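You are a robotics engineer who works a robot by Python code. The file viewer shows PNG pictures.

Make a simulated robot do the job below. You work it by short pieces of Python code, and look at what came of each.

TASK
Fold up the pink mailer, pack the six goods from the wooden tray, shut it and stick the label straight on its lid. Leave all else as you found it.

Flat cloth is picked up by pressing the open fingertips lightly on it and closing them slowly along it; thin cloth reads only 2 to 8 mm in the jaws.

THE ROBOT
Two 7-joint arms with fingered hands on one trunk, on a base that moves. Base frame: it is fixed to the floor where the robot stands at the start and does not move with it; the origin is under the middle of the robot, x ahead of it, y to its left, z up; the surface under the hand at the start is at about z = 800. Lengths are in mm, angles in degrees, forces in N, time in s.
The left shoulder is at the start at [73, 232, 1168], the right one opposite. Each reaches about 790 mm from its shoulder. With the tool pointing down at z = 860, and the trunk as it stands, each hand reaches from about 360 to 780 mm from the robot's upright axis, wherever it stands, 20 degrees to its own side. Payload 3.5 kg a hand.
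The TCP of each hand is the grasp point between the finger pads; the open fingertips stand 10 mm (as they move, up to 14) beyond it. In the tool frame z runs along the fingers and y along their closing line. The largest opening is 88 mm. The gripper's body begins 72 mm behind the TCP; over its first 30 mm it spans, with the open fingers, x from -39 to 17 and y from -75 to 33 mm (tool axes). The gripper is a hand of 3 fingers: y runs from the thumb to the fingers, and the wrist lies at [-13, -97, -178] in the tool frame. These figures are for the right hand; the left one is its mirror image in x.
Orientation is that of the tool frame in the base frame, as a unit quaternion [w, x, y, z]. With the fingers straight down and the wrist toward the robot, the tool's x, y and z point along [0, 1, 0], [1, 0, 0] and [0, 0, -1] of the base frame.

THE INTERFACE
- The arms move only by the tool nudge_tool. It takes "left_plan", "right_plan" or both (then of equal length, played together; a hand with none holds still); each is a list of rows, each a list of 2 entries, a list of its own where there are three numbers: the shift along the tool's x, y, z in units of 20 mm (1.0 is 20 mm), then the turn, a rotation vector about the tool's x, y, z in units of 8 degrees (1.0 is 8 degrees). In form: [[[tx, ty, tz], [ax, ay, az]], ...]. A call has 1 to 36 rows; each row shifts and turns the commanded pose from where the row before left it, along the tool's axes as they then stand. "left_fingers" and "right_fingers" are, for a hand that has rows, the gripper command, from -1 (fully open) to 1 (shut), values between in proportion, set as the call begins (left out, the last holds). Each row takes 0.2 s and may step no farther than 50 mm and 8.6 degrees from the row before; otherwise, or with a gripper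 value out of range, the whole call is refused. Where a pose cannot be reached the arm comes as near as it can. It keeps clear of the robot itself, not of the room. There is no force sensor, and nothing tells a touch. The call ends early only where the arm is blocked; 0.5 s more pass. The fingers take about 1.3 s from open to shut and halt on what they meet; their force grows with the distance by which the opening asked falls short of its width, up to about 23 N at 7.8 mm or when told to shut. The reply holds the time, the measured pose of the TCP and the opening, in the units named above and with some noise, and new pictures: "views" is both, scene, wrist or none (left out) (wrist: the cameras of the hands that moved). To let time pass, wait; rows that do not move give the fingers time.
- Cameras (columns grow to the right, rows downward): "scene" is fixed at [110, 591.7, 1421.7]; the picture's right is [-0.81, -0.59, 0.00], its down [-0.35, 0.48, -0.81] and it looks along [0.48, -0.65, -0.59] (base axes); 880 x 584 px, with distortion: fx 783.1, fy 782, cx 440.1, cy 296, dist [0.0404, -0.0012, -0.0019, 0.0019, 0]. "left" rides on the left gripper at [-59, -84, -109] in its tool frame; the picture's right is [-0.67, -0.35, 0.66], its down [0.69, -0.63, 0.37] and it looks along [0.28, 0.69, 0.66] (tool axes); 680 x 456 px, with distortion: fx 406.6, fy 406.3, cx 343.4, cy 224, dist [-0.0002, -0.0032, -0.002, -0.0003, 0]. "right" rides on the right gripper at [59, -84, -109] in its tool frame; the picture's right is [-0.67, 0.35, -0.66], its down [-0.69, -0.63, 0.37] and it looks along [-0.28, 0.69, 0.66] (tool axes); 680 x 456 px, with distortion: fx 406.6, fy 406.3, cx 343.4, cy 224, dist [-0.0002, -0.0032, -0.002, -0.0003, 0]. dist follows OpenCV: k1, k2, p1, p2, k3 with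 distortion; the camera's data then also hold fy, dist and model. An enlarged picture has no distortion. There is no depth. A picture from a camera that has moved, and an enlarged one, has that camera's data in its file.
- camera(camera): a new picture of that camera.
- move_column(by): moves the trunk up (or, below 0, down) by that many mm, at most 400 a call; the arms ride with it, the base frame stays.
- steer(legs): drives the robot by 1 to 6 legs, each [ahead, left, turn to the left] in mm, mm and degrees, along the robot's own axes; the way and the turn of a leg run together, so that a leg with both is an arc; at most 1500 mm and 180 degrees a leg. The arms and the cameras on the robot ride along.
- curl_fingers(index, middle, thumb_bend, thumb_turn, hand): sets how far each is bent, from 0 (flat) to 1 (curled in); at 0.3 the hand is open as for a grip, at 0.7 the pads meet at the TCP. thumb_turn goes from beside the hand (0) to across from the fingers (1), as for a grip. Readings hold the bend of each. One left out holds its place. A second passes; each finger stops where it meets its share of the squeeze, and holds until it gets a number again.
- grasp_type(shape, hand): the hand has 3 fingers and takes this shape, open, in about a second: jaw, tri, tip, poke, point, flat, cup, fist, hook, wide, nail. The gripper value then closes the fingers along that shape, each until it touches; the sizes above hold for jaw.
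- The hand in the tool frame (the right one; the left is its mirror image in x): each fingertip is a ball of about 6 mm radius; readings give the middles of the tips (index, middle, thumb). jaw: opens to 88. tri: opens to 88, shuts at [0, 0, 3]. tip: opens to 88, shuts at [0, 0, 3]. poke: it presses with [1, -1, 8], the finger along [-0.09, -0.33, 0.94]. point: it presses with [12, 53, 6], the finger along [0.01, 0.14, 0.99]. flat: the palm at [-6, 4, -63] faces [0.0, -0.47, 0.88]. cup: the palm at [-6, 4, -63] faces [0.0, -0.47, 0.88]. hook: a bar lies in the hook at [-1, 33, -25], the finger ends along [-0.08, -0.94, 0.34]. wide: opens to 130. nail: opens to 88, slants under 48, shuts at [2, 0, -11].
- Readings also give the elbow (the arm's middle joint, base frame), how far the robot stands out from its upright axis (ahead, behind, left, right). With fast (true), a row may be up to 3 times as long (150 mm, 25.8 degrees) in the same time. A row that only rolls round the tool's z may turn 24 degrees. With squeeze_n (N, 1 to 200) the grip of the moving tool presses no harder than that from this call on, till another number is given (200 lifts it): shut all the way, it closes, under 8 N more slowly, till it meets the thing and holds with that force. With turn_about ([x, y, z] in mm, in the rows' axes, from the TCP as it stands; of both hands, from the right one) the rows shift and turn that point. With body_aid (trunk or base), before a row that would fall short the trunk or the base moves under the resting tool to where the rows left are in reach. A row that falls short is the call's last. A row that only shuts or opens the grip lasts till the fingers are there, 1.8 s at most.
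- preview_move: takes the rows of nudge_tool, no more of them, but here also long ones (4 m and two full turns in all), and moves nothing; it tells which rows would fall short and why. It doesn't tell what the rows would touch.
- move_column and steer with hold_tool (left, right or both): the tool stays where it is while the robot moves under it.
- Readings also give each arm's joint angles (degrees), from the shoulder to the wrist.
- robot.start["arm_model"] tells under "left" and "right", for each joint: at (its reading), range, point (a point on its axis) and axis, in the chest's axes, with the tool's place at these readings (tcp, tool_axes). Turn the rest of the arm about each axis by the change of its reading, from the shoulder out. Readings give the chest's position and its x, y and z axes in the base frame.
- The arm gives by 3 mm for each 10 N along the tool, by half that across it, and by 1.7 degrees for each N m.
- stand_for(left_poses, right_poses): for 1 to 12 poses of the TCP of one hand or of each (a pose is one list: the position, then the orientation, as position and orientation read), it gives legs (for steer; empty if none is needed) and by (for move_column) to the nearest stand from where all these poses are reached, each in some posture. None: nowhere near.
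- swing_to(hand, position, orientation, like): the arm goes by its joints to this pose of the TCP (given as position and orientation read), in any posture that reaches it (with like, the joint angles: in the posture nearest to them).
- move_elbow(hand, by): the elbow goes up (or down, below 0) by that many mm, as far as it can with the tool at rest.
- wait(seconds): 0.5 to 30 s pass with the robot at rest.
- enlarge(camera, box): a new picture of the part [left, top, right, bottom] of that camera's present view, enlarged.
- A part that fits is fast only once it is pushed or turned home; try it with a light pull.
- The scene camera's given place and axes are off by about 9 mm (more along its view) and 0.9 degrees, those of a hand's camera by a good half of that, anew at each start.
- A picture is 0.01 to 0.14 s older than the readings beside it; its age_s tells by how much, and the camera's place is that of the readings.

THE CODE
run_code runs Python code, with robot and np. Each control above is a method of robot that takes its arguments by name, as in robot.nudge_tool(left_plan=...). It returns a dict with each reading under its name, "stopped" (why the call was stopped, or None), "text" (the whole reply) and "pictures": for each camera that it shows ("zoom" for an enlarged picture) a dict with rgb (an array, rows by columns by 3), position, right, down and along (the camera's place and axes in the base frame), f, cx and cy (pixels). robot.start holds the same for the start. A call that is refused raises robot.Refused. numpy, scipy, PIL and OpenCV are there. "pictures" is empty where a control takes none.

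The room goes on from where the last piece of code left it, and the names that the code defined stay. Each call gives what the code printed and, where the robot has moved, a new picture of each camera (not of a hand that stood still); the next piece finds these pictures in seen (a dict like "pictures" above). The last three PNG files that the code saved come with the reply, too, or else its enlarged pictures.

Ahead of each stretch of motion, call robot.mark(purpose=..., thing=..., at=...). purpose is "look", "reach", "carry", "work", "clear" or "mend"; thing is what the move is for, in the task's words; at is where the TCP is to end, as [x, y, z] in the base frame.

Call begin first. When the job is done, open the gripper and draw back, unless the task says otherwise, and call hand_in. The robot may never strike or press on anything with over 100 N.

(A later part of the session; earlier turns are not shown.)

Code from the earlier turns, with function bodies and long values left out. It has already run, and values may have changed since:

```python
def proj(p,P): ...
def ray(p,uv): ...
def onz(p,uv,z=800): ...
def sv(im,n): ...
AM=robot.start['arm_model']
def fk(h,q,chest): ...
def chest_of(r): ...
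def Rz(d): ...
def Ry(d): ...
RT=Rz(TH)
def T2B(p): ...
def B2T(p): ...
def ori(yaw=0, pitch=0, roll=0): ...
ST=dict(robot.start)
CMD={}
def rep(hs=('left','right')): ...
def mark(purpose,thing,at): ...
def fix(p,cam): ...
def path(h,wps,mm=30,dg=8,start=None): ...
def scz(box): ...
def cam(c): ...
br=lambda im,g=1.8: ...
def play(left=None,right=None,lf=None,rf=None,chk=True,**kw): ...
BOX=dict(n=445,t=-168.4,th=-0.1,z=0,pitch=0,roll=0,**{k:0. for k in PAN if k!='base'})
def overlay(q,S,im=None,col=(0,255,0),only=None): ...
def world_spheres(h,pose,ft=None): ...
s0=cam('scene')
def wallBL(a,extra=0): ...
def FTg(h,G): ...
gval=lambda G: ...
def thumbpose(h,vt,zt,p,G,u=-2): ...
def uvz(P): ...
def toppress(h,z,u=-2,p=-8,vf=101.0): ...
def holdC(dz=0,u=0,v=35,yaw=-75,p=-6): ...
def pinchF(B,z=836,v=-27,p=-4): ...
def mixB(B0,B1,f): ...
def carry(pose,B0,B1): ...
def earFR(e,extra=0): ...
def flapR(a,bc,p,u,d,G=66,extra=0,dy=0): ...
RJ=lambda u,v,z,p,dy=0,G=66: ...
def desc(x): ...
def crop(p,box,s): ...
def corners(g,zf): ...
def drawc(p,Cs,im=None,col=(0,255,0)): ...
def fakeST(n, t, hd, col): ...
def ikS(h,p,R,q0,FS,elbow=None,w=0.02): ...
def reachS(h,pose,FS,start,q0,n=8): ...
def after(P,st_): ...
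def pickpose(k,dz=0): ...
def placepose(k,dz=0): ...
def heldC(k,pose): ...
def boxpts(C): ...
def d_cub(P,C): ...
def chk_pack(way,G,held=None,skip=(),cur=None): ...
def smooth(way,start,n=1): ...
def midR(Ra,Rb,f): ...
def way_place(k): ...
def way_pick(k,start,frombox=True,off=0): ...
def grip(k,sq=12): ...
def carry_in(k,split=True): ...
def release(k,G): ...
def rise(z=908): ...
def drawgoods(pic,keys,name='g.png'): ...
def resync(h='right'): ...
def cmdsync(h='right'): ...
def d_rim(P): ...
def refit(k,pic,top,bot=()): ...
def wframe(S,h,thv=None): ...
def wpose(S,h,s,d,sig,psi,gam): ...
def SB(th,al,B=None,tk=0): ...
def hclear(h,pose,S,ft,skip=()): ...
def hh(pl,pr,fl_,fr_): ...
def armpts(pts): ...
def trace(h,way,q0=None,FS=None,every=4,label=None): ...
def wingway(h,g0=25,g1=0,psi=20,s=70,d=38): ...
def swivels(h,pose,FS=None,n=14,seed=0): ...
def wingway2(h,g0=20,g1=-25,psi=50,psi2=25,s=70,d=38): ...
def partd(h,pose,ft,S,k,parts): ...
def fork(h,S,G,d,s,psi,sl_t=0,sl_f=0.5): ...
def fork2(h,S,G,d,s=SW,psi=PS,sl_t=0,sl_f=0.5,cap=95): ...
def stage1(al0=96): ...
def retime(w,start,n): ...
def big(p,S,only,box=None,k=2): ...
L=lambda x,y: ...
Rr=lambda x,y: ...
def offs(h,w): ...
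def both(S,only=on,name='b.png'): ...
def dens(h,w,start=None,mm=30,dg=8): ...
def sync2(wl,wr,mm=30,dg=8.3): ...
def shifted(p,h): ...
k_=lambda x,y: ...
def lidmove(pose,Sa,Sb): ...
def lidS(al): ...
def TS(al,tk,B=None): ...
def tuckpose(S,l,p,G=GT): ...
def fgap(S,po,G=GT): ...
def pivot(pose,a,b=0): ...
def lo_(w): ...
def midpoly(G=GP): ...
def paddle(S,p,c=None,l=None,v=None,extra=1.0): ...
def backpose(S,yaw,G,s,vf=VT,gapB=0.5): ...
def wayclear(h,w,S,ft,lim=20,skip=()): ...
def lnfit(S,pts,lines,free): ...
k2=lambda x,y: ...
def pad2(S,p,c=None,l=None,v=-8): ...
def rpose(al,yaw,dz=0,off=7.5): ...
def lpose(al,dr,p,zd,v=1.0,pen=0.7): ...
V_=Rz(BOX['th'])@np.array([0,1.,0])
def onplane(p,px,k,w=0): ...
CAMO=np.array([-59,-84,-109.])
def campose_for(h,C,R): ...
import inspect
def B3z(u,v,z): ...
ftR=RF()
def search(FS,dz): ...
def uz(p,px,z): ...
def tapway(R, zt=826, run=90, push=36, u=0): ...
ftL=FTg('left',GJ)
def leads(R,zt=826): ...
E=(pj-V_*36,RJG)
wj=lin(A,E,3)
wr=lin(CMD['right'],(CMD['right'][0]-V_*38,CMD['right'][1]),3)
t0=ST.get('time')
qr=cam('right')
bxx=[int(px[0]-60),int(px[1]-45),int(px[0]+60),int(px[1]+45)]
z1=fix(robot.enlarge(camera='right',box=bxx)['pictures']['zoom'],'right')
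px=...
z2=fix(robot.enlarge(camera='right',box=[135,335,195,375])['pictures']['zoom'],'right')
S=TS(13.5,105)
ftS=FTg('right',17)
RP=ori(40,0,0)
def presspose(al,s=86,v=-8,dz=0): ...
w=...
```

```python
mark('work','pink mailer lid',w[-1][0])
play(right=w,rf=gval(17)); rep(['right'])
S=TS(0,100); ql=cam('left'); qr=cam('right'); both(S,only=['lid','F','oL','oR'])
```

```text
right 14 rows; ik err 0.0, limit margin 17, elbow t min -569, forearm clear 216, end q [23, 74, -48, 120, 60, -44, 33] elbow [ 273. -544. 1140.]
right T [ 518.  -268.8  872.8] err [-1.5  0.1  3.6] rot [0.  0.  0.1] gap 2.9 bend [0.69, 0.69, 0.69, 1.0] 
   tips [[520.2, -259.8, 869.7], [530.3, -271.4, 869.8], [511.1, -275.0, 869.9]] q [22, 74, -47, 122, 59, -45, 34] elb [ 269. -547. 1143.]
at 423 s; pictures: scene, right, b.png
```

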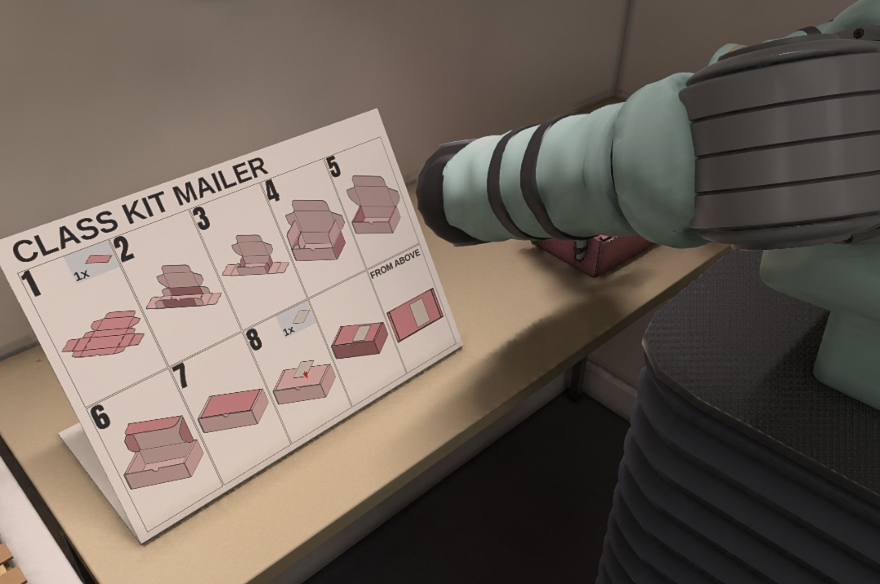

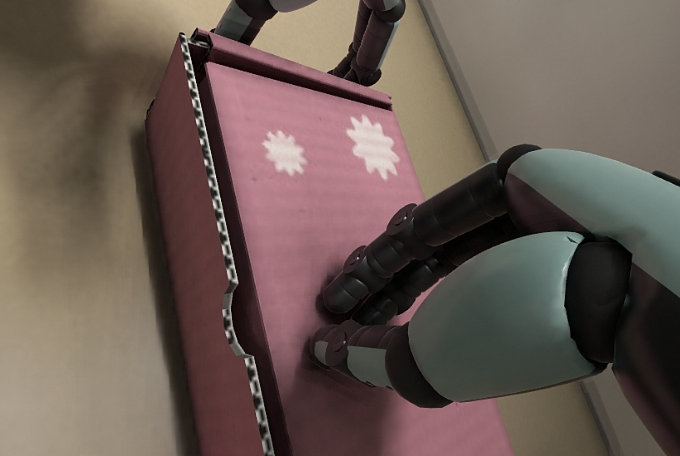

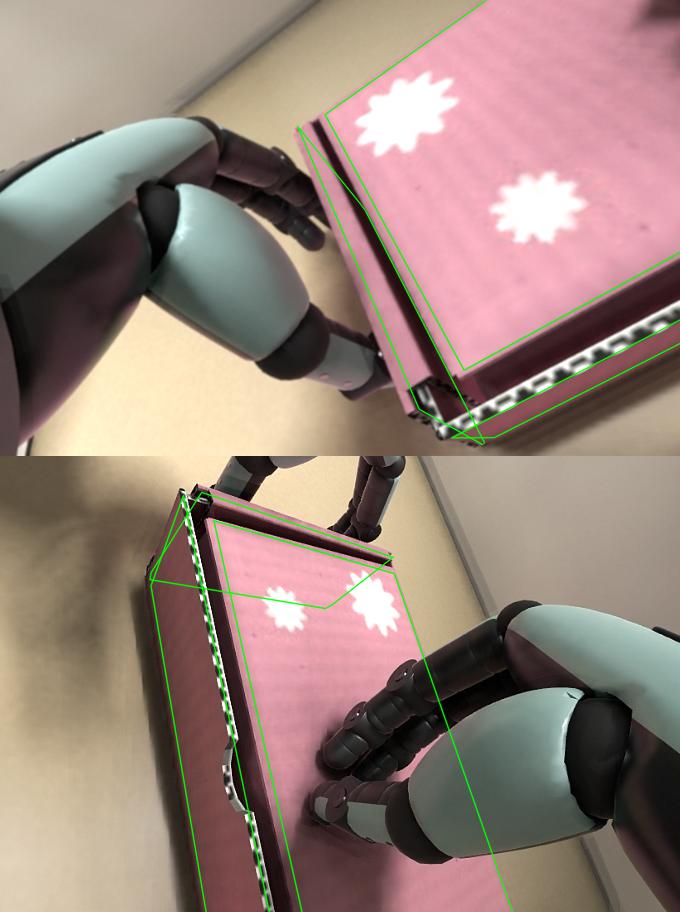

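```python
z1=fix(robot.enlarge(camera='left',box=[380,330,560,450])['pictures']['zoom'],'left'); sv(br(z1['rgb'],1.1),'a.png')
z2=fix(robot.enlarge(camera='right',box=[140,10,410,190])['pictures']['zoom'],'right'); sv(br(z2['rgb'],1.6),'b.png')
```

```text
at 423 s; pictures: a.png, b.png
```

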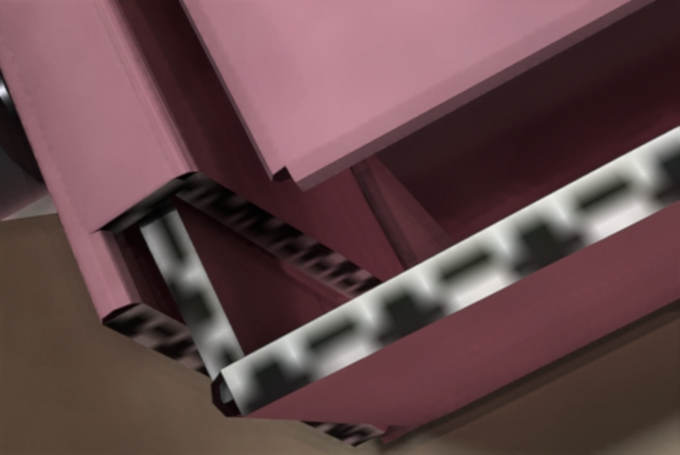

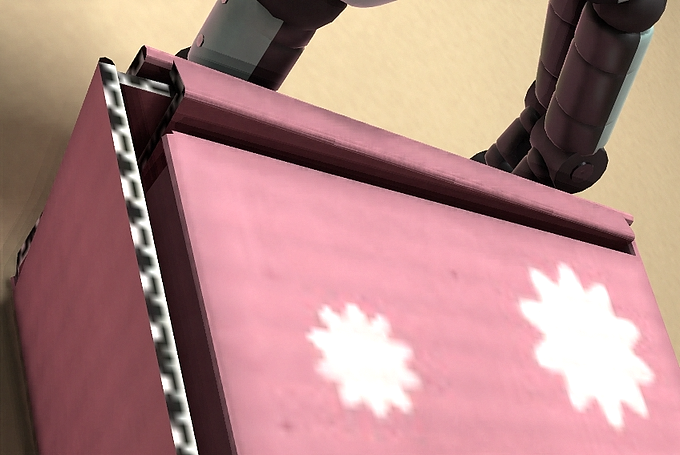

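```python
p,R=CMD['right']
w=path('right',[(p+[0,0,10],R,5),(p+[8,0,60],R,25)])
mark('clear','pink mailer lid',w[-1][0])
play(right=w); rep(['right'])
z1=fix(robot.enlarge(camera='left',box=[380,330,560,450])['pictures']['zoom'],'left'); sv(br(z1['rgb'],1.1),'a.png')
ql=cam('left'); qr=cam('right'); both(S,only=['lid','F','oL','oR'])
```

```text
right 5 rows; ik err 0.0, limit margin 18, elbow t min -551, forearm clear 221, end q [28, 80, -45, 126, 70, -49, 35] elbow [ 280. -551. 1180.]
right T [ 530.5 -269.9  931.2] err [ 3. -1.  2.] rot [ 0.   0.  -0.1] gap 3.4 bend [0.69, 0.69, 0.69, 1.0] 
   tips [[532.7, -260.9, 928.1], [542.8, -272.6, 928.2], [523.6, -276.1, 928.3]] q [28, 80, -45, 126, 70, -49, 35] elb [ 278. -552. 1182.]
at 425 s; pictures: scene, right, a.png, b.png
```

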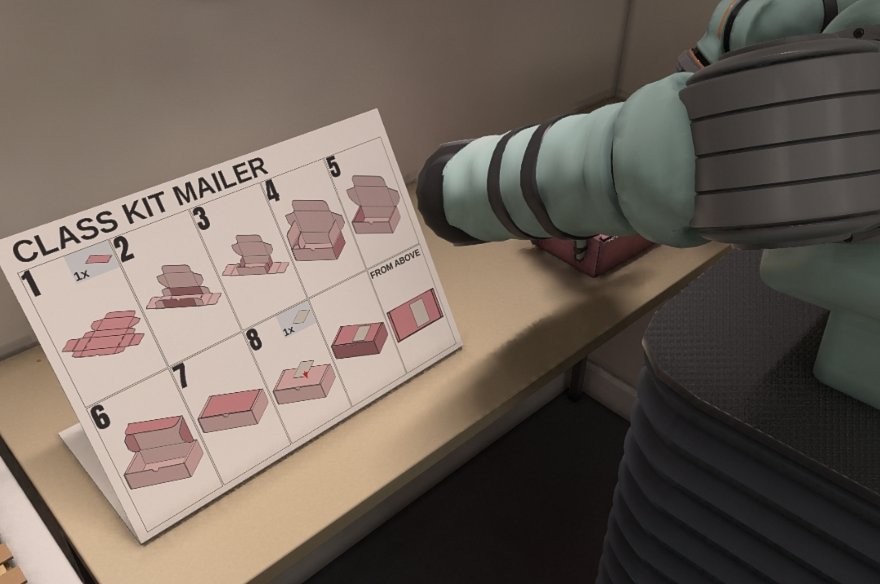

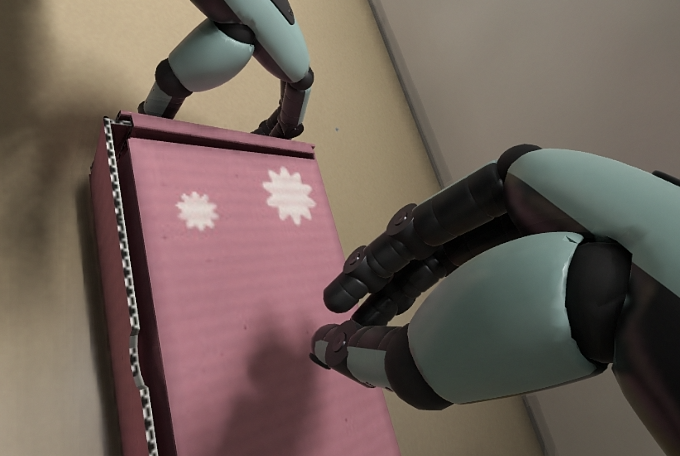

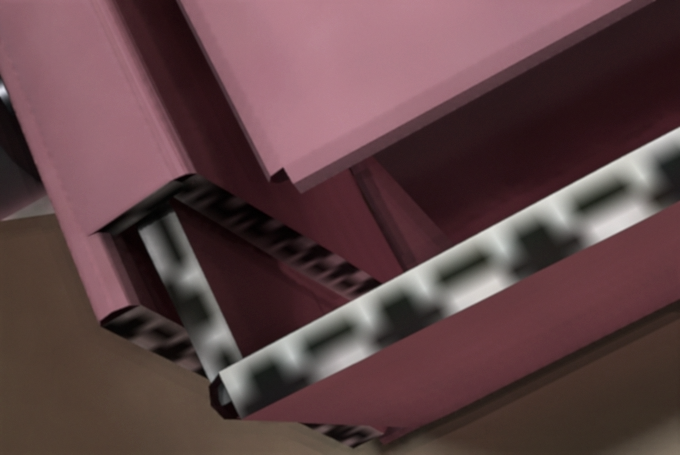

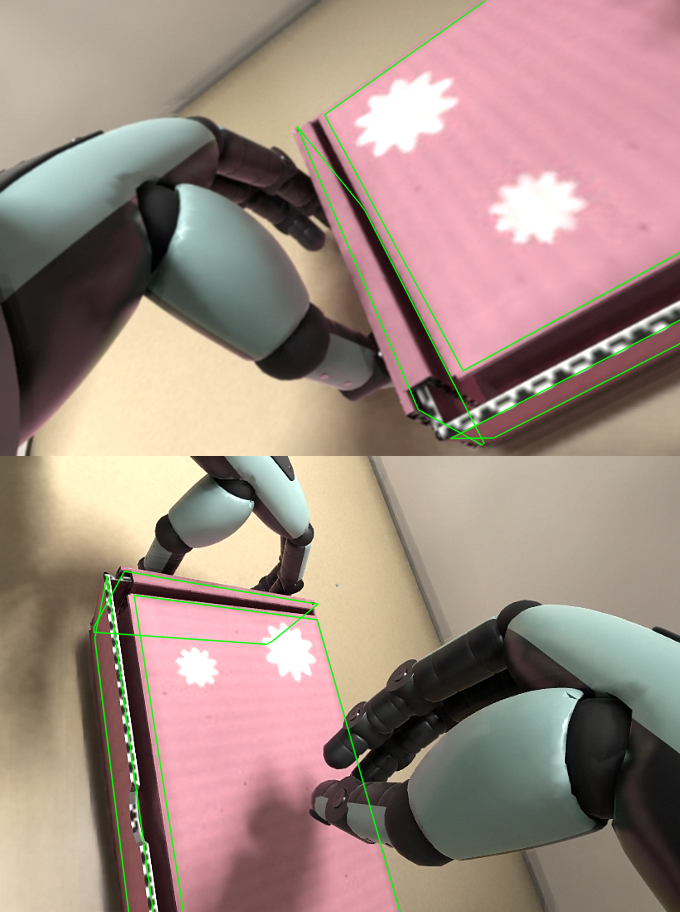

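```python
S=TS(-1,100)
C=np.array([690,60,1235.]); tg=np.array([800,290,873.])
for yaw,pit,roll in[(0,0,0),(10,-5,0),(20,-5,0),(0,-10,10),(10,-10,10),(0,-10,20)]:
    R=ori(yaw,pit,roll); P=campose_for('left',C,R); d=R.T@(tg-C); d/=np.linalg.norm(d)
    x,y,z_=d@np.array([-0.67,-0.35,0.66]),d@np.array([0.69,-0.63,0.37]),d@np.array([0.28,0.69,0.66])
    p0=CMD['left'][0]
    way=path('left',[(p0+[0,30,25],CMD['left'][1]),(np.array([600,-40,1080.]),R),P],mm=45)
    oo=trace('left',way,every=0); lo,hi=np.array(AM['left']['range']).T
    print(yaw,pit,roll,P[0].round(0),'px',round(343+406*x/z_),round(224+406*y/z_),'e %.1f'%max(a[1] for a in oo),'m',round(min(np.minimum(a[0]-lo,hi-a[0]).min() for a in oo)),'card',round(min(a[3] for a in oo)),oo[-1][0].round(0),wayclear('left',way[1:],S,ftL,lim=40,skip=('oL','sL','F','B','wL')))
print(AM['left']['range'])
```

```text
0 0 0 [ 774.  119. 1126.] px 393 463 e 0.0 m 38 card 137 [ 89.  38. -64.  64.  88. -84.  67.] {}
10 -5 0 [ 753.  131. 1119.] px 370 381 e 0.0 m 38 card 137 [ 89.  38. -64.  66.  92. -94.  81.] {'card/thumb': (37, 9)}
20 -5 0 [ 740.  141. 1119.] px 375 336 e 0.0 m 31 card 137 [  89.   40.  -65.   71.   92. -102.   96.] {'card/thumb': (36, 9)}
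0 -10 10 [ 756.  137. 1125.] px 415 368 e 0.0 m 38 card 137 [ 93.  34. -66.  56.  96. -98.  64.] {}
10 -10 10 [ 741.  147. 1125.] px 407 323 e 0.0 m 38 card 137 [  93.   36.  -67.   61.   98. -105.   78.] {}
0 -10 20 [ 758.  153. 1139.] px 476 332 e 0.0 m 38 card 137 [  96.   32.  -69.   53.   94. -103.   61.] {}
[[-66.0, 170.0], [-23.0, 147.0], [-147.0, 147.0], [2.0, 144.0], [-164.0, 164.0], [-164.0, 164.0], [-172.0, 172.0]]
at 425 s; pictures: none, as the robot has not moved
```

```python
R=ori(10,-10,10); P=campose_for('left',np.array([690,60,1240.]),R); p0=CMD['left'][0]
way=path('left',[(p0+[0,25,20],CMD['left'][1],20),(np.array([590,-60,1020.]),ori(5,-5,0)),(np.array([660,20,1120.]),ori(8,-8,6)),P],mm=45)
print(wayclear('left',way[1:],S,ftL,lim=40),min(hh(w_,CMD['right'],ftL,ftS) for w_ in way))
mark('look','label',P[0])
play(left=way); rep(['left'])
ql=cam('left'); sv(br(ql['rgb'],1.4),'a.png')
```

```text
{'B/index': (33, 0), 'sL/index': (28, 0), 'oL/index': (25, 0), 'wL/index': (37, 0)} 85.20116679430154
left 15 rows; ik err 0.0, limit margin 34, elbow t min 192, forearm clear 136, end q [93, 36, -67, 61, 98, -105, 78] elbow [ 447.  279. 1278.]
left T [ 743.4  149.6 1129.4] err [ 1.9  2.3 -0.4] rot [ 0.1 -0.   0.2] gap 57.0 bend [0.44, 0.44, 0.44, 0.99] 
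   tips [[776.8, 151.0, 1119.9], [775.7, 166.0, 1122.0], [707.4, 143.8, 1132.6]] q [93, 36, -66, 62, 98, -106, 79] elb [ 446.  282. 1277.]
at 429 s; pictures: scene, left, a.png
```

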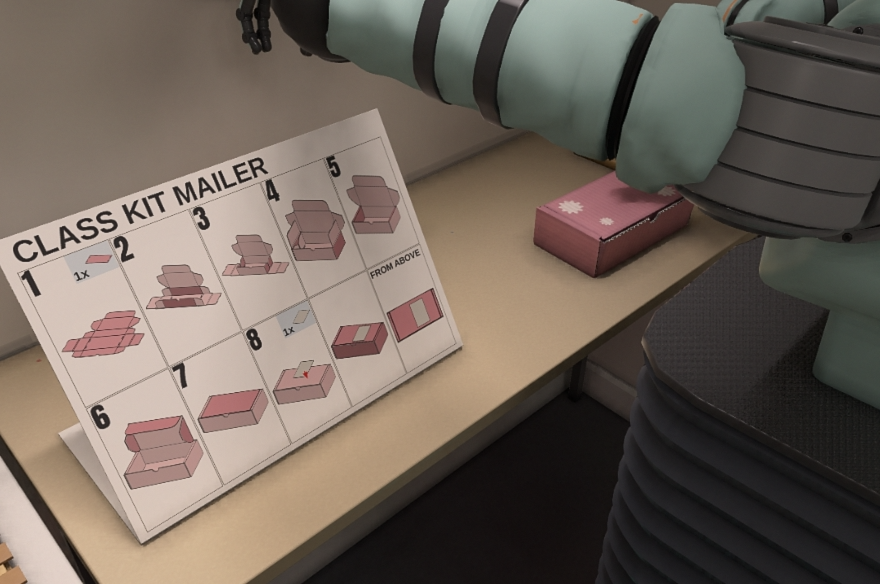

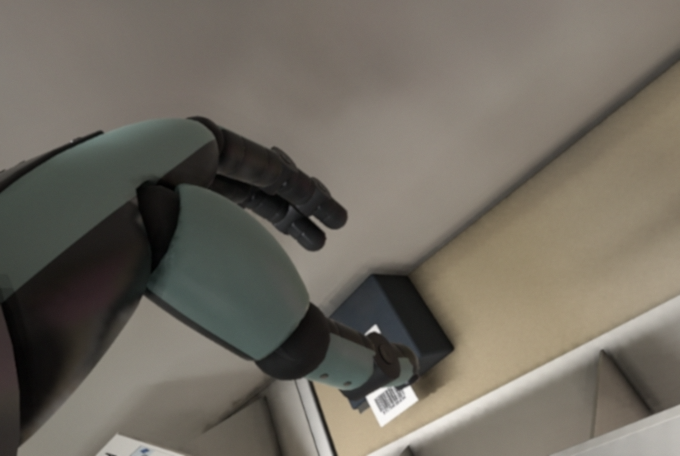

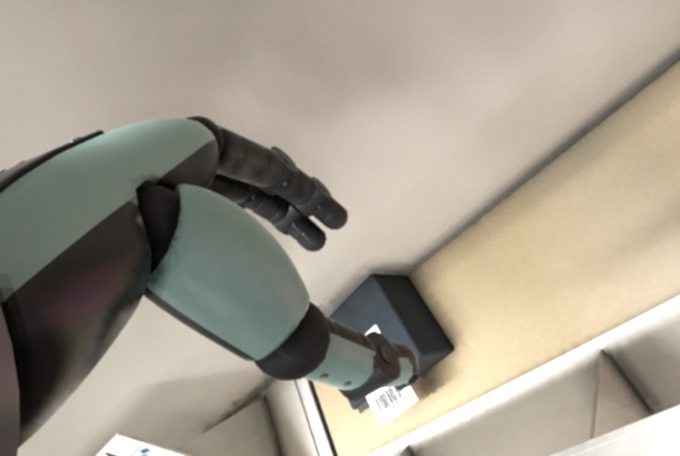

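```python
z1=fix(robot.enlarge(camera='left',box=[270,260,510,450])['pictures']['zoom'],'left'); sv(br(z1['rgb'],1.4),'a.png')
z2=fix(robot.enlarge(camera='left',box=[380,270,680,456])['pictures']['zoom'],'left'); sv(br(z2['rgb'],1.1),'b.png')
print(ql['position'].round(1))
for nm,px,zs in [('block foot front right',(455,349),(800,)),('block foot back right',(408,277),(800,)),('block top back right',(371,274),(860,873,885)),('label front left',(382,426),(860,873,885)),('label front right',(418,400),(860,873,885)),('label back right',(376,324),(860,873,885)),('wall foot',(500,200),(800,)),('card foot a',(680,292),(800,)),('card foot b',(400,437),(800,))]:
    print(nm,[onz(ql,np.array(px,float),z_).round(0).tolist() for z_ in zs])
```

```text
[ 686.8   65.3 1240.7]
block foot front right [[760.0, 306.0, 800.0]]
block foot back right [[865.0, 316.0, 800.0]]
block top back right [[873.0, 326.0, 860.0], [867.0, 317.0, 873.0], [861.0, 309.0, 885.0]]
label front left [[720.0, 401.0, 860.0], [719.0, 389.0, 873.0], [718.0, 379.0, 885.0]]
label front right [[726.0, 340.0, 860.0], [724.0, 331.0, 873.0], [723.0, 322.0, 885.0]]
label back right [[819.0, 350.0, 860.0], [815.0, 340.0, 873.0], [810.0, 331.0, 885.0]]
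wall foot [[871.0, 166.0, 800.0]]
card foot a [[708.0, 93.0, 800.0]]
card foot b [[705.0, 433.0, 800.0]]
at 429 s; pictures: a.png, b.png
```

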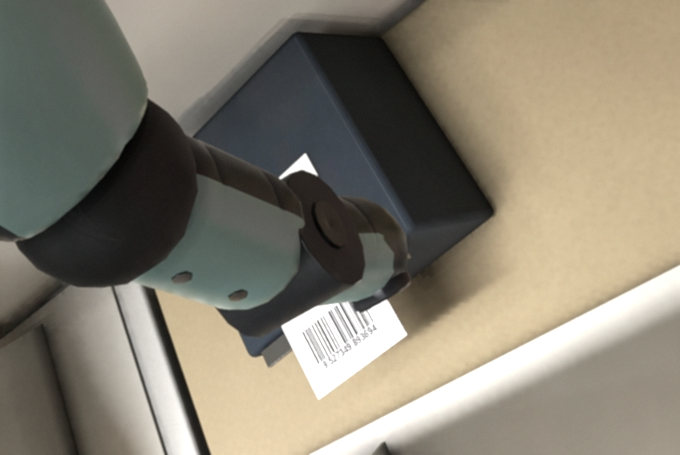

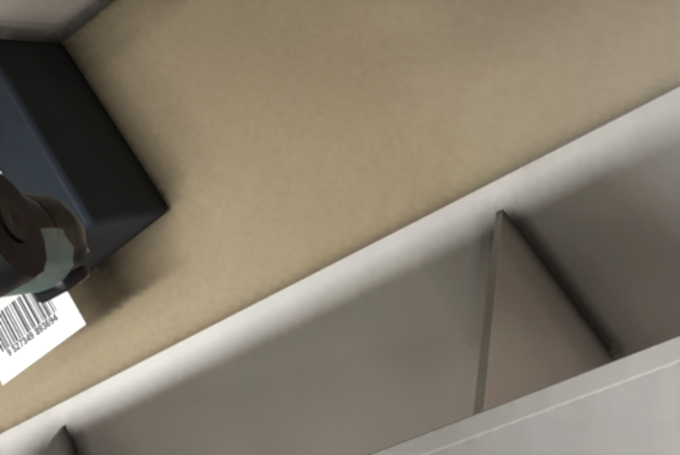

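```python
z3=fix(robot.enlarge(camera='left',box=[60,330,400,456])['pictures']['zoom'],'left'); sv(br(z3['rgb'],1.2),'a.png')
q=scz([0,330,380,584]); sv(br(q['rgb'],1.2),'b.png')
for nm,px,zs in [('table left edge a',(312,383),(800,)),('table left edge b',(335,452),(800,)),('gusset1 foot',(602,349),(803,)),('gusset2 foot',(410,446),(803,))]:
    print(nm,[onz(ql,np.array(px,float),z_).round(0).tolist() for z_ in zs])
sc=cam('scene')
for nm,px in [('table left edge',(0,436)),('table left edge 2',(108,583)),('card front left',(141,543)),('card back left',(59,434)),('card front right',(462,349)),('table front',(300,510))]:
    print(nm,onz(sc,np.array(px,float),800).round(0))
for k in('at','point','axis','tcp'): print(k,np.round(AM['left'][k],2).tolist())
```

```text
table left edge a [[824.0, 553.0, 800.0]]
table left edge b [[724.0, 553.0, 800.0]]
gusset1 foot [[695.0, 171.0, 803.0]]
gusset2 foot [[691.0, 421.0, 803.0]]
table left edge [743. 553. 800.]
table left edge 2 [496. 545. 800.]
card front left [516. 505. 800.]
card back left [704. 507. 800.]
card front right [513.  89. 800.]
table front [446. 375. 800.]
at [116.78, 31.05, -88.57, 105.27, -138.36, 95.5, -105.57]
point [[37.0, 174.6, 0.7], [54.7, 233.5, 28.2], [132.9, 242.5, 72.5], [321.2, 235.7, 171.3], [343.9, 143.5, 157.8], [337.7, -42.7, 102.5], [376.8, -42.8, 63.9]]
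axis [[0.0, -0.96, -0.29], [-0.45, -0.26, 0.85], [-0.87, -0.1, -0.49], [0.46, 0.24, -0.86], [0.03, 0.96, 0.28], [0.23, 0.23, 0.94], [-0.71, 0.0, 0.7]]
tcp [459.3, -55.8, -59.4]
at 429 s; pictures: a.png, b.png
```

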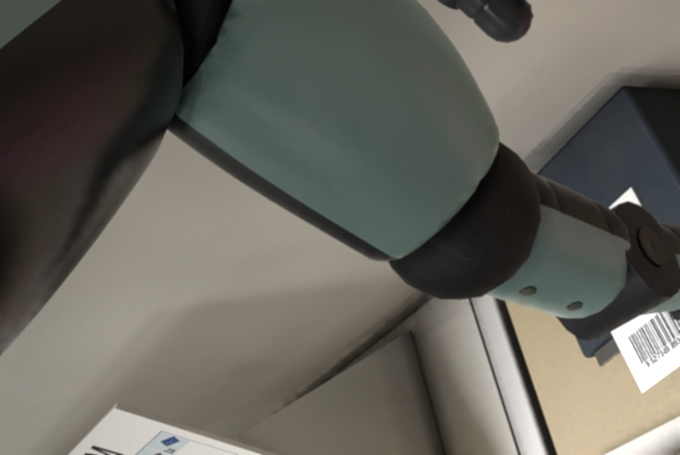

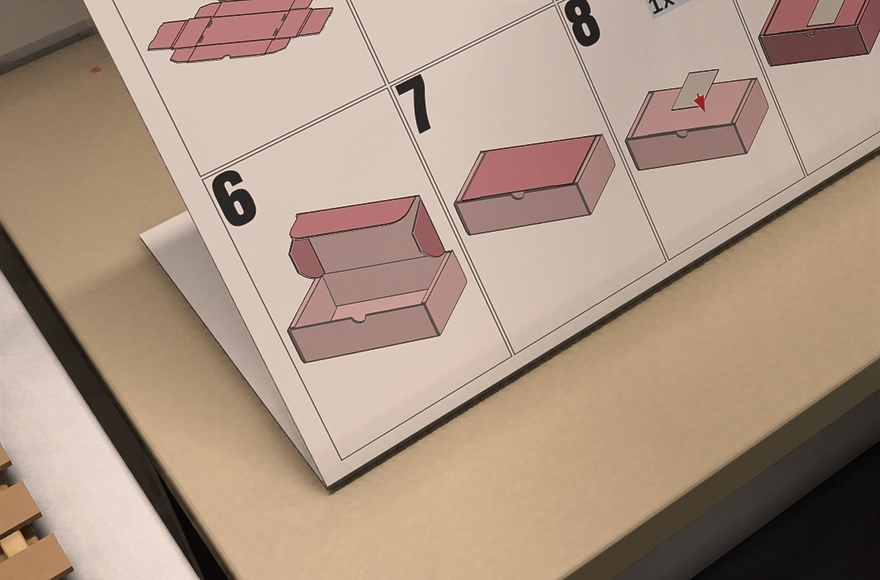

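```python
for px in[(117,434),(185,455),(97,455),(268,395),(296,380)]:
    d=ray(ql,np.array(px,float)); print(px,(d/np.linalg.norm(d)).round(3),[ (ql['position']+d*(z_-ql['position'][2])/d[2]).round(0).tolist() for z_ in (1068,950,800)])
for px in[(0,455),(85,583),(30,578),(22,557),(10,543),(0,527)]:
    print(px,[onz(sc,np.array(px,float),z_).round(0).tolist() for z_ in (700,800,850,900)])
print(list(robot.start['pictures'].keys()))
sv(np.vstack([br(robot.start['pictures']['left']['rgb'],1.2),br(robot.start['pictures']['right']['rgb'],1.2)]),'a.png')
```

```text
(117, 434) [ 0.236  0.921 -0.31 ] [[818.0, 578.0, 1068.0], [908.0, 929.0, 950.0], [1022.0, 1374.0, 800.0]]
(185, 455) [ 0.16   0.892 -0.422] [[752.0, 431.0, 1068.0], [797.0, 681.0, 950.0], [854.0, 998.0, 800.0]]
(97, 455) [ 0.21   0.937 -0.278] [[817.0, 647.0, 1068.0], [907.0, 1045.0, 950.0], [1020.0, 1551.0, 800.0]]
(268, 395) [ 0.215  0.788 -0.577] [[751.0, 301.0, 1068.0], [795.0, 462.0, 950.0], [851.0, 667.0, 800.0]]
(296, 380) [ 0.223  0.744 -0.629] [[748.0, 270.0, 1068.0], [790.0, 409.0, 950.0], [843.0, 586.0, 800.0]]
(0, 455) [[829.0, 555.0, 700.0], [715.0, 563.0, 800.0], [658.0, 566.0, 850.0], [602.0, 570.0, 900.0]]
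(85, 583) [[591.0, 552.0, 700.0], [510.0, 560.0, 800.0], [469.0, 564.0, 850.0], [429.0, 568.0, 900.0]]
(30, 578) [[635.0, 591.0, 700.0], [548.0, 593.0, 800.0], [504.0, 595.0, 850.0], [461.0, 596.0, 900.0]]
(22, 557) [[666.0, 588.0, 700.0], [575.0, 591.0, 800.0], [529.0, 592.0, 850.0], [484.0, 594.0, 900.0]]
(10, 543) [[693.0, 591.0, 700.0], [598.0, 593.0, 800.0], [550.0, 595.0, 850.0], [503.0, 596.0, 900.0]]
(0, 527) [[721.0, 591.0, 700.0], [622.0, 594.0, 800.0], [573.0, 595.0, 850.0], [524.0, 596.0, 900.0]]
['scene', 'right', 'left']
at 429 s; pictures: a.png
```

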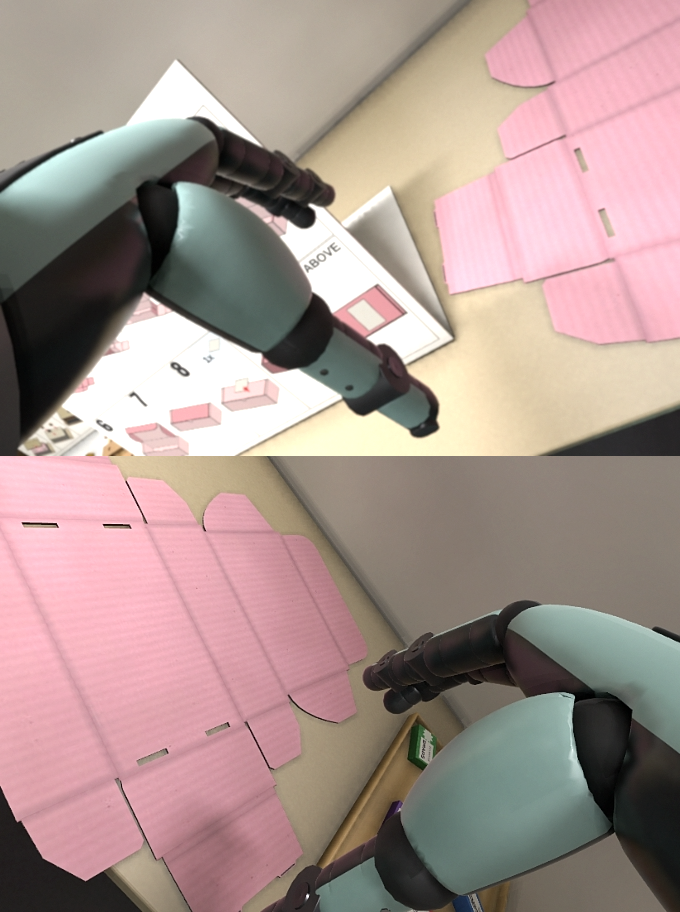

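```python
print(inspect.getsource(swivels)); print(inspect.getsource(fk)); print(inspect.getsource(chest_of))
print({k:(np.round(v,1).tolist() if not isinstance(v,str) else v) for k,v in ST.items() if v is not None and not k.startswith('left_') and not k.startswith('right_')})
Rb=RT@Rz(3.6); print(Rb.T@(np.array(ST['chest position'])-T2B(np.array([123,-30,0.]))), np.degrees(np.arcsin(-np.array(ST['chest axes'])[0][2])))
s0=robot.start; print(s0['chest position'],s0['chest axes'],s0.get('trunk travel left (down, up)'),s0.get('stands out'))
```

```text
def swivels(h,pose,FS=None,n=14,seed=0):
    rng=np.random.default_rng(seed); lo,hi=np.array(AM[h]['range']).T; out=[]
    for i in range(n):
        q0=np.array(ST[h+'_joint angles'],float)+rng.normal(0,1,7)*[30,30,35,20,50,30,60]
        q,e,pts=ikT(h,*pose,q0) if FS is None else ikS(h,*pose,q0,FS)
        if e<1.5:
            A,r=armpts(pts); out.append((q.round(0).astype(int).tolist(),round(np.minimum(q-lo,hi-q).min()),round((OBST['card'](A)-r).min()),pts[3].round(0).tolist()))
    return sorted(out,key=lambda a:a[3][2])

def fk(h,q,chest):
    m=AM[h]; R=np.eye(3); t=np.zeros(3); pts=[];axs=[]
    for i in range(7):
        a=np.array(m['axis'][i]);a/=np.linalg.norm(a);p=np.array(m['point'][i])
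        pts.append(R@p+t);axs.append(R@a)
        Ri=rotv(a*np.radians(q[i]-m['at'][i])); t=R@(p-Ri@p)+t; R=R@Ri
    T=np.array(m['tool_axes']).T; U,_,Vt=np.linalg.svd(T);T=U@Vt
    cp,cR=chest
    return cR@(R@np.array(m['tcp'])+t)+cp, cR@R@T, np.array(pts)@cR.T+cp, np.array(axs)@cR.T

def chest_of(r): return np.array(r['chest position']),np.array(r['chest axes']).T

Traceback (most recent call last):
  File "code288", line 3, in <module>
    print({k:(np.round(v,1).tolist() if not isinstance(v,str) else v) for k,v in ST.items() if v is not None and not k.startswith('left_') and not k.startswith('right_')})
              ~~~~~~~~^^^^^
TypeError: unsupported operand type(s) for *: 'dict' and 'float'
at 429 s; pictures: none, as the robot has not moved
```

```python
for k,v in ST.items():
    if not k.startswith('left_') and not k.startswith('right_'): print(k,str(v)[:200])
Rb=RT@Rz(3.6); print(Rb.T@(np.array(ST['chest position'])-T2B(np.array([123,-30,0.]))), np.degrees(np.arcsin(-np.array(ST['chest axes'])[0][2])))
s0=robot.start; print(s0['chest position'],s0['chest axes'],s0.get('trunk travel left (down, up)'),s0.get('stands out'))
q_=np.array(ST['left_joint angles'],float); pp_,RR,pts,axs=fk('left',q_,chest_of(ST)); print(B2T(pts).round(0))
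def meet(ix):
    A=sum(np.eye(3)-np.outer(axs[i],axs[i]) for i in ix); b=sum((np.eye(3)-np.outer(axs[i],axs[i]))@pts[i] for i in ix); return np.linalg.solve(A,b)
sh,el,wr_=meet([0,1,2]),meet([2,3,4]),meet([4,5,6]); print(B2T(sh).round(0),B2T(el).round(0),B2T(wr_).round(0),np.linalg.norm(sh-el),np.linalg.norm(el-wr_))
```

```text
stopped None
text time: 0.0
left_position: [463.2, -58.6, 1021.2]
left_orientation: [-0.001, 0.707, 0.707, 0.0]
left_finger_gap: 87.7
left_shape: jaw
left_bend: [0.3, 0.3, 0.3, 0.97]
left_fingertips: [[-4.8, 48.7, 2.3]
time 429.1
trunk travel left (down, up) [-307.0, 148.0]
robot x, y, heading [115.4, -52.4, -7.0]
stands out [694.0, 264.0, 366.0, 594.0]
chest position [104.6, -57.0, 1230.8]
chest axes [[0.9906, -0.1216, -0.0619], [0.1219, 0.9925, 0.0011], [0.0613, -0.0087, 0.9981]]
pictures {'scene': {'position': array([ 110. ,  591.7, 1421.7]), 'right': array([-0.8058, -0.5921,  0.    ]), 'down': array([-0.3512,  0.478 , -0.8051]), 'along': array([ 0.4767, -0.6488, -0.5931]), 'f': 783.1
arm_model {'left': {'at': [116.78, 31.05, -88.57, 105.27, -138.36, 95.5, -105.57], 'range': [[-66.0, 170.0], [-23.0, 147.0], [-147.0, 147.0], [2.0, 144.0], [-164.0, 164.0], [-164.0, 164.0], [-172.0, 172.0]], 'p
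left joints allow a turn about the tool's z of [70.0, -50.0]
right joints allow a turn about the tool's z of [80.0, -260.0]
right hand out of reach, approached as far as the arm can row 4 (row 4: joint 1, 2 at its end (1 is at the shoulder); short by 28.0 mm and 0.0 degrees)
[ -10.10669198   -6.16356157 1230.8       ] 3.5488775361943725
[14.6, -2.3, 1148.0] [[0.9898, 0.0002, -0.1422], [0.0, 1.0, 0.0014], [0.1422, -0.0014, 0.9898]] [-225.0, 230.0] [528.0, 230.0, 307.0, 502.0]
[[ 139.  140. 1229.]
 [ 156.  202. 1248.]
 [ 240.  235. 1255.]
 [ 446.  284. 1277.]
 [ 533.  247. 1292.]
 [ 678.  122. 1323.]
 [ 702.  134. 1274.]]
[ 147.  200. 1248.] [ 450.  304. 1275.] [ 678.  122. 1323.] 321.2996148934416 296.2688130825026
at 429 s; pictures: none, as the robot has not moved
```

```python
def fakeST2(n,t,hd,zc):
    Z=[923,1055,1148,1231,1379]; x=np.interp(zc,Z,[95,46.2,14.6,-10,-30]); pit=np.interp(zc,Z,[25,15.1,8.2,3.5,0])
    Rb=RT@Rz(hd); return {'chest position':T2B(np.array([n,t,0.]))+Rb@np.array([x,-4,zc]),'chest axes':(Rb@Ry(pit)).T}
def d_seg(P2,a,b):
    a=np.array(a,float);e=np.array(b,float)-a; w=P2-a; return np.linalg.norm(w-np.clip(w@e/(e@e),0,1)[:,None]*e,axis=1)
def d_tri(P2,T):
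    d=np.min([d_seg(P2,T[i],T[(i+1)%3]) for i in range(3)],0); T=np.array(T,float)
    s=np.array([(T[(i+1)%3]-T[i])[0]*(P2-T[i])[:,1]-(T[(i+1)%3]-T[i])[1]*(P2-T[i])[:,0] for i in range(3)]); return np.where((s>0).all(0)|(s<0).all(0),0,d)
def d_card2(P):
    P2=P[:,[0,2]]; dt=np.maximum(np.maximum(86-P[:,1],P[:,1]-507),0)
    d=np.hypot(d_seg(P2,(518,800),(664,1070))-3,dt)
    for tg_ in(171,421): d=np.minimum(d,np.hypot(d_tri(P2,[(520,800),(695,800),(630,1005)]),np.maximum(np.abs(P[:,1]-tg_)-2,0)))
    return d
BLK=dict(c=np.array([807.,365.]),th=5.5,h=(53,55),z=873)
def d_block(P):
    L=(P-np.r_[BLK['c'],0])@Rz(BLK['th']); d=np.c_[np.abs(L[:,0])-BLK['h'][0],np.abs(L[:,1])-BLK['h'][1],P[:,2]-BLK['z']]
    return np.linalg.norm(np.maximum(d,0),axis=1)+np.minimum(d.max(1),0)
def d_nb(P):
    d=np.hypot(d_seg(P[:,[0,2]],(680,800),(825,1060)),np.maximum(620-P[:,1],0))
    e=np.c_[np.abs(P[:,0]-560)-120,585-P[:,1],P[:,2]-860]; return np.minimum(d,np.linalg.norm(np.maximum(e,0),axis=1))
OB2={'card':d_card2,'block':d_block,'nb':d_nb,'wall':lambda P:872-P[:,0],'table':lambda P:np.where(P[:,0]>418,P[:,2]-800,np.hypot(418-P[:,0],np.maximum(P[:,2]-800,0)))}
def armS(h,q,FS):
    _,_,pts,axs=fk(h,q,chest_of(FS)); pts=B2T(pts); sh=pts[1]; el=pts[3]; wr=pts[5]
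    return np.vstack([el+(wr-el)*np.linspace(0,1,9)[:,None],sh+(el-sh)*np.linspace(0.3,1,5)[:,None]]),np.r_[np.linspace(68,45,9),np.full(5,65)],el,wr
def clr(h,q,pose,FS,ft):
    A,r,el,wr=armS(h,q,FS); _,P,r2=world_spheres(h,pose,ft)
    return {k:round((f(A)-r).min()) for k,f in OB2.items() if k!='block'},{k:round((f(P)-r2).min()) for k,f in OB2.items()},el,wr
def palmup(yaw,dip=0,roll=0):   # fingers point along yaw, dipped below the horizontal, thumb on top
    return ori(yaw,90-dip,0)@Rz(180+roll)
print(palmup(-85).round(2))
GP_=np.array([738,362,873.])
def multi(h,pose,FS,n=24,seed=1):
    rng=np.random.default_rng(seed); lo,hi=np.array(AM[h]['range']).T; out=[]
    for i in range(n):
        q0=rng.uniform(lo,hi); q0[:4]=np.array([70,35,-60,70])+rng.normal(0,1,4)*[25,25,40,15]
        q,e,pts=ikS(h,*pose,q0,FS)
        if e<1.5: out.append(q)
    return out
for h,yaw,stands in(('left',-85,[(125,250,0,1231),(125,400,0,1231),(125,400,0,1148),(125,500,0,1148)]),('right',90,[(125,200,0,1055),(125,300,0,1055)])):
    pose=(GP_,palmup(yaw)); ft=FTg(h,40); lo,hi=np.array(AM[h]['range']).T
    for st_ in stands:
        FS=fakeST2(*st_); sols=multi(h,pose,FS,n=12); print(h,st_,len(sols))
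        for q_ in sorted(sols,key=lambda q:-clr(h,q,pose,FS,ft)[0]['card'])[:4]:
            a,b_,el,wr_=clr(h,q_,pose,FS,ft); print('  ',q_.round().astype(int).tolist(),'m',round(np.minimum(q_-lo,hi-q_).min()),a,el.round().tolist())
    print('hand',b_)
```

```text
[[-1.   -0.    0.09]
 [-0.09  0.   -1.  ]
 [ 0.   -1.   -0.  ]]
left (125, 250, 0, 1231) 0
left (125, 400, 0, 1231) 0
left (125, 400, 0, 1148) 12
   [76, 29, -76, 52, 150, -53, 117] m 14 {'card': 21, 'nb': 55, 'wall': 117, 'table': 125} [480.0, 685.0, 1060.0]
   [72, 28, -68, 52, -70, 56, -89] m 50 {'card': 21, 'nb': 55, 'wall': 117, 'table': 125} [474.0, 685.0, 1044.0]
   [71, 27, -65, 52, -73, 57, -88] m 50 {'card': 21, 'nb': 55, 'wall': 117, 'table': 125} [473.0, 684.0, 1040.0]
   [81, 30, -90, 52, -40, 48, -97] m 50 {'card': 20, 'nb': 55, 'wall': 117, 'table': 125} [487.0, 681.0, 1082.0]
left (125, 500, 0, 1148) 12
   [79, 10, -73, 34, 145, -54, 119] m 19 {'card': 22, 'nb': 55, 'wall': 117, 'table': 125} [478.0, 687.0, 1053.0]
   [79, 10, -72, 34, -65, 54, -89] m 32 {'card': 22, 'nb': 55, 'wall': 117, 'table': 125} [478.0, 687.0, 1053.0]
   [85, 11, -90, 34, -40, 50, -95] m 32 {'card': 21, 'nb': 55, 'wall': 117, 'table': 125} [484.0, 684.0, 1072.0]
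   [74, 8, -53, 33, 124, -60, 125] m 31 {'card': 21, 'nb': 55, 'wall': 117, 'table': 125} [470.0, 682.0, 1034.0]
hand {'card': 29, 'block': 1, 'nb': 45, 'wall': 64, 'table': 23}
right (125, 200, 0, 1055) 12
   [118, 16, -130, 54, -137, -46, 93] m 17 {'card': -46, 'nb': 373, 'wall': 102, 'table': 125} [524.0, 32.0, 1107.0]
   [112, 20, -114, 54, -5, 43, -98] m 33 {'card': -48, 'nb': 373, 'wall': 102, 'table': 125} [531.0, 7.0, 1086.0]
   [87, 18, -57, 54, 124, -62, 144] m 28 {'card': -48, 'nb': 373, 'wall': 102, 'table': 106} [521.0, -18.0, 974.0]
   [85, 16, -51, 54, -97, 66, -70] m 39 {'card': -48, 'nb': 373, 'wall': 102, 'table': 95} [517.0, -14.0, 963.0]
right (125, 300, 0, 1055) 12
   [111, 36, -114, 69, -7, 43, -104] m 33 {'card': -44, 'nb': 373, 'wall': 102, 'table': 125} [529.0, 22.0, 1103.0]
   [113, 35, -119, 69, -157, -44, 94] m 7 {'card': -45, 'nb': 373, 'wall': 102, 'table': 125} [529.0, 30.0, 1112.0]
   [118, 32, -129, 69, -141, -46, 85] m 18 {'card': -49, 'nb': 373, 'wall': 102, 'table': 125} [527.0, 49.0, 1129.0]
   [81, 34, -58, 69, 130, -64, 142] m 30 {'card': -52, 'nb': 373, 'wall': 102, 'table': 105} [512.0, -8.0, 973.0]
hand {'card': 26, 'block': 4, 'nb': 219, 'wall': 53, 'table': 23}
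at 429 s; pictures: none, as the robot has not moved
```

```python
def viewpx(h,pose,tg,ft):
    g=np.array([1 if h=='left' else -1,1,1]); C=pose[0]+pose[1]@(CAMO*g); d=pose[1].T@(np.asarray(tg,float)-C); d/=np.linalg.norm(d)
    ax_=np.array([[-0.67,-0.35,0.66],[0.69,-0.63,0.37],[0.28,0.69,0.66]]) if h=='left' else np.array([[-0.67,0.35,-0.66],[-0.69,-0.63,0.37],[-0.28,0.69,0.66]])
    x,y,z_=ax_@d
    if z_<0.3: return None
    px=np.array([343+406*x/z_,224+406*y/z_]); N,Ps,r=world_spheres(h,pose,ft); e_=pose[1]@d; al_=(Ps-C)@e_
    occ=(np.linalg.norm(Ps-C-al_[:,None]*e_,axis=1)-r)[al_>30].min()
    return px if (15<px[0]<665 and 12<px[1]<444 and occ>6) else None
TG={'cardlo':(680,640,800),'cardhi':(825,640,1060),'wood':(560,620,830),'front':(400,620,800),'front2':(380,750,800),'floor':(250,700,0),'floor2':(100,750,0),'label':(770,360,873)}
res=[]; ftL=FTg('left',70)
for C in([500,330,1330],[450,400,1330],[560,400,1330],[400,330,1330],[620,380,1330]):
  for yaw in(40,55,70,85,100):
    for pit in(-10,-25,-40,-55):
      for roll in(-15,0,15):
        P=campose_for('left',C,ori(yaw,pit,roll)); v=[k for k,t_ in TG.items() if viewpx('left',P,t_,ftL) is not None]
        res.append((len(v),C,yaw,pit,roll,v))
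res.sort(key=lambda a:-a[0])
for r_ in res[:14]:
    P=campose_for('left',r_[1],ori(*r_[2:5])); q_,e,pts,m=reachS('left',P,ST,CMD['left'],ST['left_joint angles'])
    print(r_,P[0].round(),'e %.0f m %.0f'%(e,m.min()),q_.round())
```

```text
(6, [500, 330, 1330], 55, -10, 15, ['cardlo', 'wood', 'front', 'front2', 'floor', 'floor2']) [ 469.  434. 1227.] e 0 m 25 [ 105.  100.  -81.  111.  137. -139.  125.]
(6, [500, 330, 1330], 70, -10, 15, ['cardlo', 'wood', 'front', 'front2', 'floor', 'floor2']) [ 443.  422. 1227.] e 0 m 12 [ 119.  101.  -96.  114.  152. -151.  151.]
(6, [500, 330, 1330], 85, -10, 0, ['cardlo', 'wood', 'front', 'front2', 'floor', 'floor2']) [ 447.  399. 1208.] e 0 m 2 [ 114.  104.  -90.  121.  146. -140.  170.]
(6, [500, 330, 1330], 100, -10, 0, ['cardlo', 'wood', 'front', 'front2', 'floor', 'floor2']) [ 431.  383. 1208.] e 18 m 0 [ 162.   94. -147.  118.  146. -126.  172.]
(6, [450, 400, 1330], 40, -10, -15, ['cardlo', 'cardhi', 'wood', 'front', 'front2', 'label']) [ 479.  462. 1197.] e 0 m 26 [ 75. 121. -64. 112. 122. -77.  79.]
(6, [450, 400, 1330], 40, -10, 15, ['cardlo', 'wood', 'front', 'front2', 'floor', 'floor2']) [ 447.  508. 1227.] e 0 m 35 [  89.  112.  -68.  108.  122. -117.   84.]
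(6, [450, 400, 1330], 40, -25, 15, ['cardlo', 'wood', 'front', 'front2', 'floor', 'floor2']) [ 424.  490. 1213.] e 0 m 25 [  91.  110.  -71.  103.  139. -129.   87.]
(6, [450, 400, 1330], 55, -10, 15, ['cardlo', 'wood', 'front', 'front2', 'floor', 'floor2']) [ 419.  504. 1227.] e 0 m 33 [  96.  114.  -74.  111.  130. -130.  106.]
(6, [450, 400, 1330], 70, -10, 0, ['cardlo', 'wood', 'front', 'front2', 'floor', 'floor2']) [ 416.  480. 1208.] e 0 m 26 [  94.  119.  -74.  118.  128. -119.  125.]
(6, [450, 400, 1330], 85, -10, 0, ['cardlo', 'wood', 'front', 'front2', 'floor', 'floor2']) [ 397.  469. 1208.] e 0 m 21 [ 101.  119.  -79.  122.  138. -135.  151.]
(6, [560, 400, 1330], 40, -10, 15, ['cardlo', 'cardhi', 'wood', 'front', 'front2', 'floor']) [ 557.  508. 1227.] e 0 m 44 [  88.   91.  -65.   85.  115. -120.   82.]
(6, [560, 400, 1330], 55, -10, 15, ['cardlo', 'wood', 'front', 'front2', 'floor', 'floor2']) [ 529.  504. 1227.] e 0 m 34 [  95.   93.  -73.   89.  123. -130.  103.]
(6, [560, 400, 1330], 55, -25, 15, ['cardlo', 'wood', 'front', 'front2', 'floor', 'floor2']) [ 512.  480. 1213.] e 0 m 24 [  97.   91.  -78.   83.  140. -137.  105.]
(6, [560, 400, 1330], 70, -10, 15, ['cardlo', 'wood', 'front', 'front2', 'floor', 'floor2']) [ 503.  492. 1227.] e 0 m 23 [ 104.   94.  -85.   92.  134. -141.  127.]
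at 429 s; pictures: none, as the robot has not moved
```

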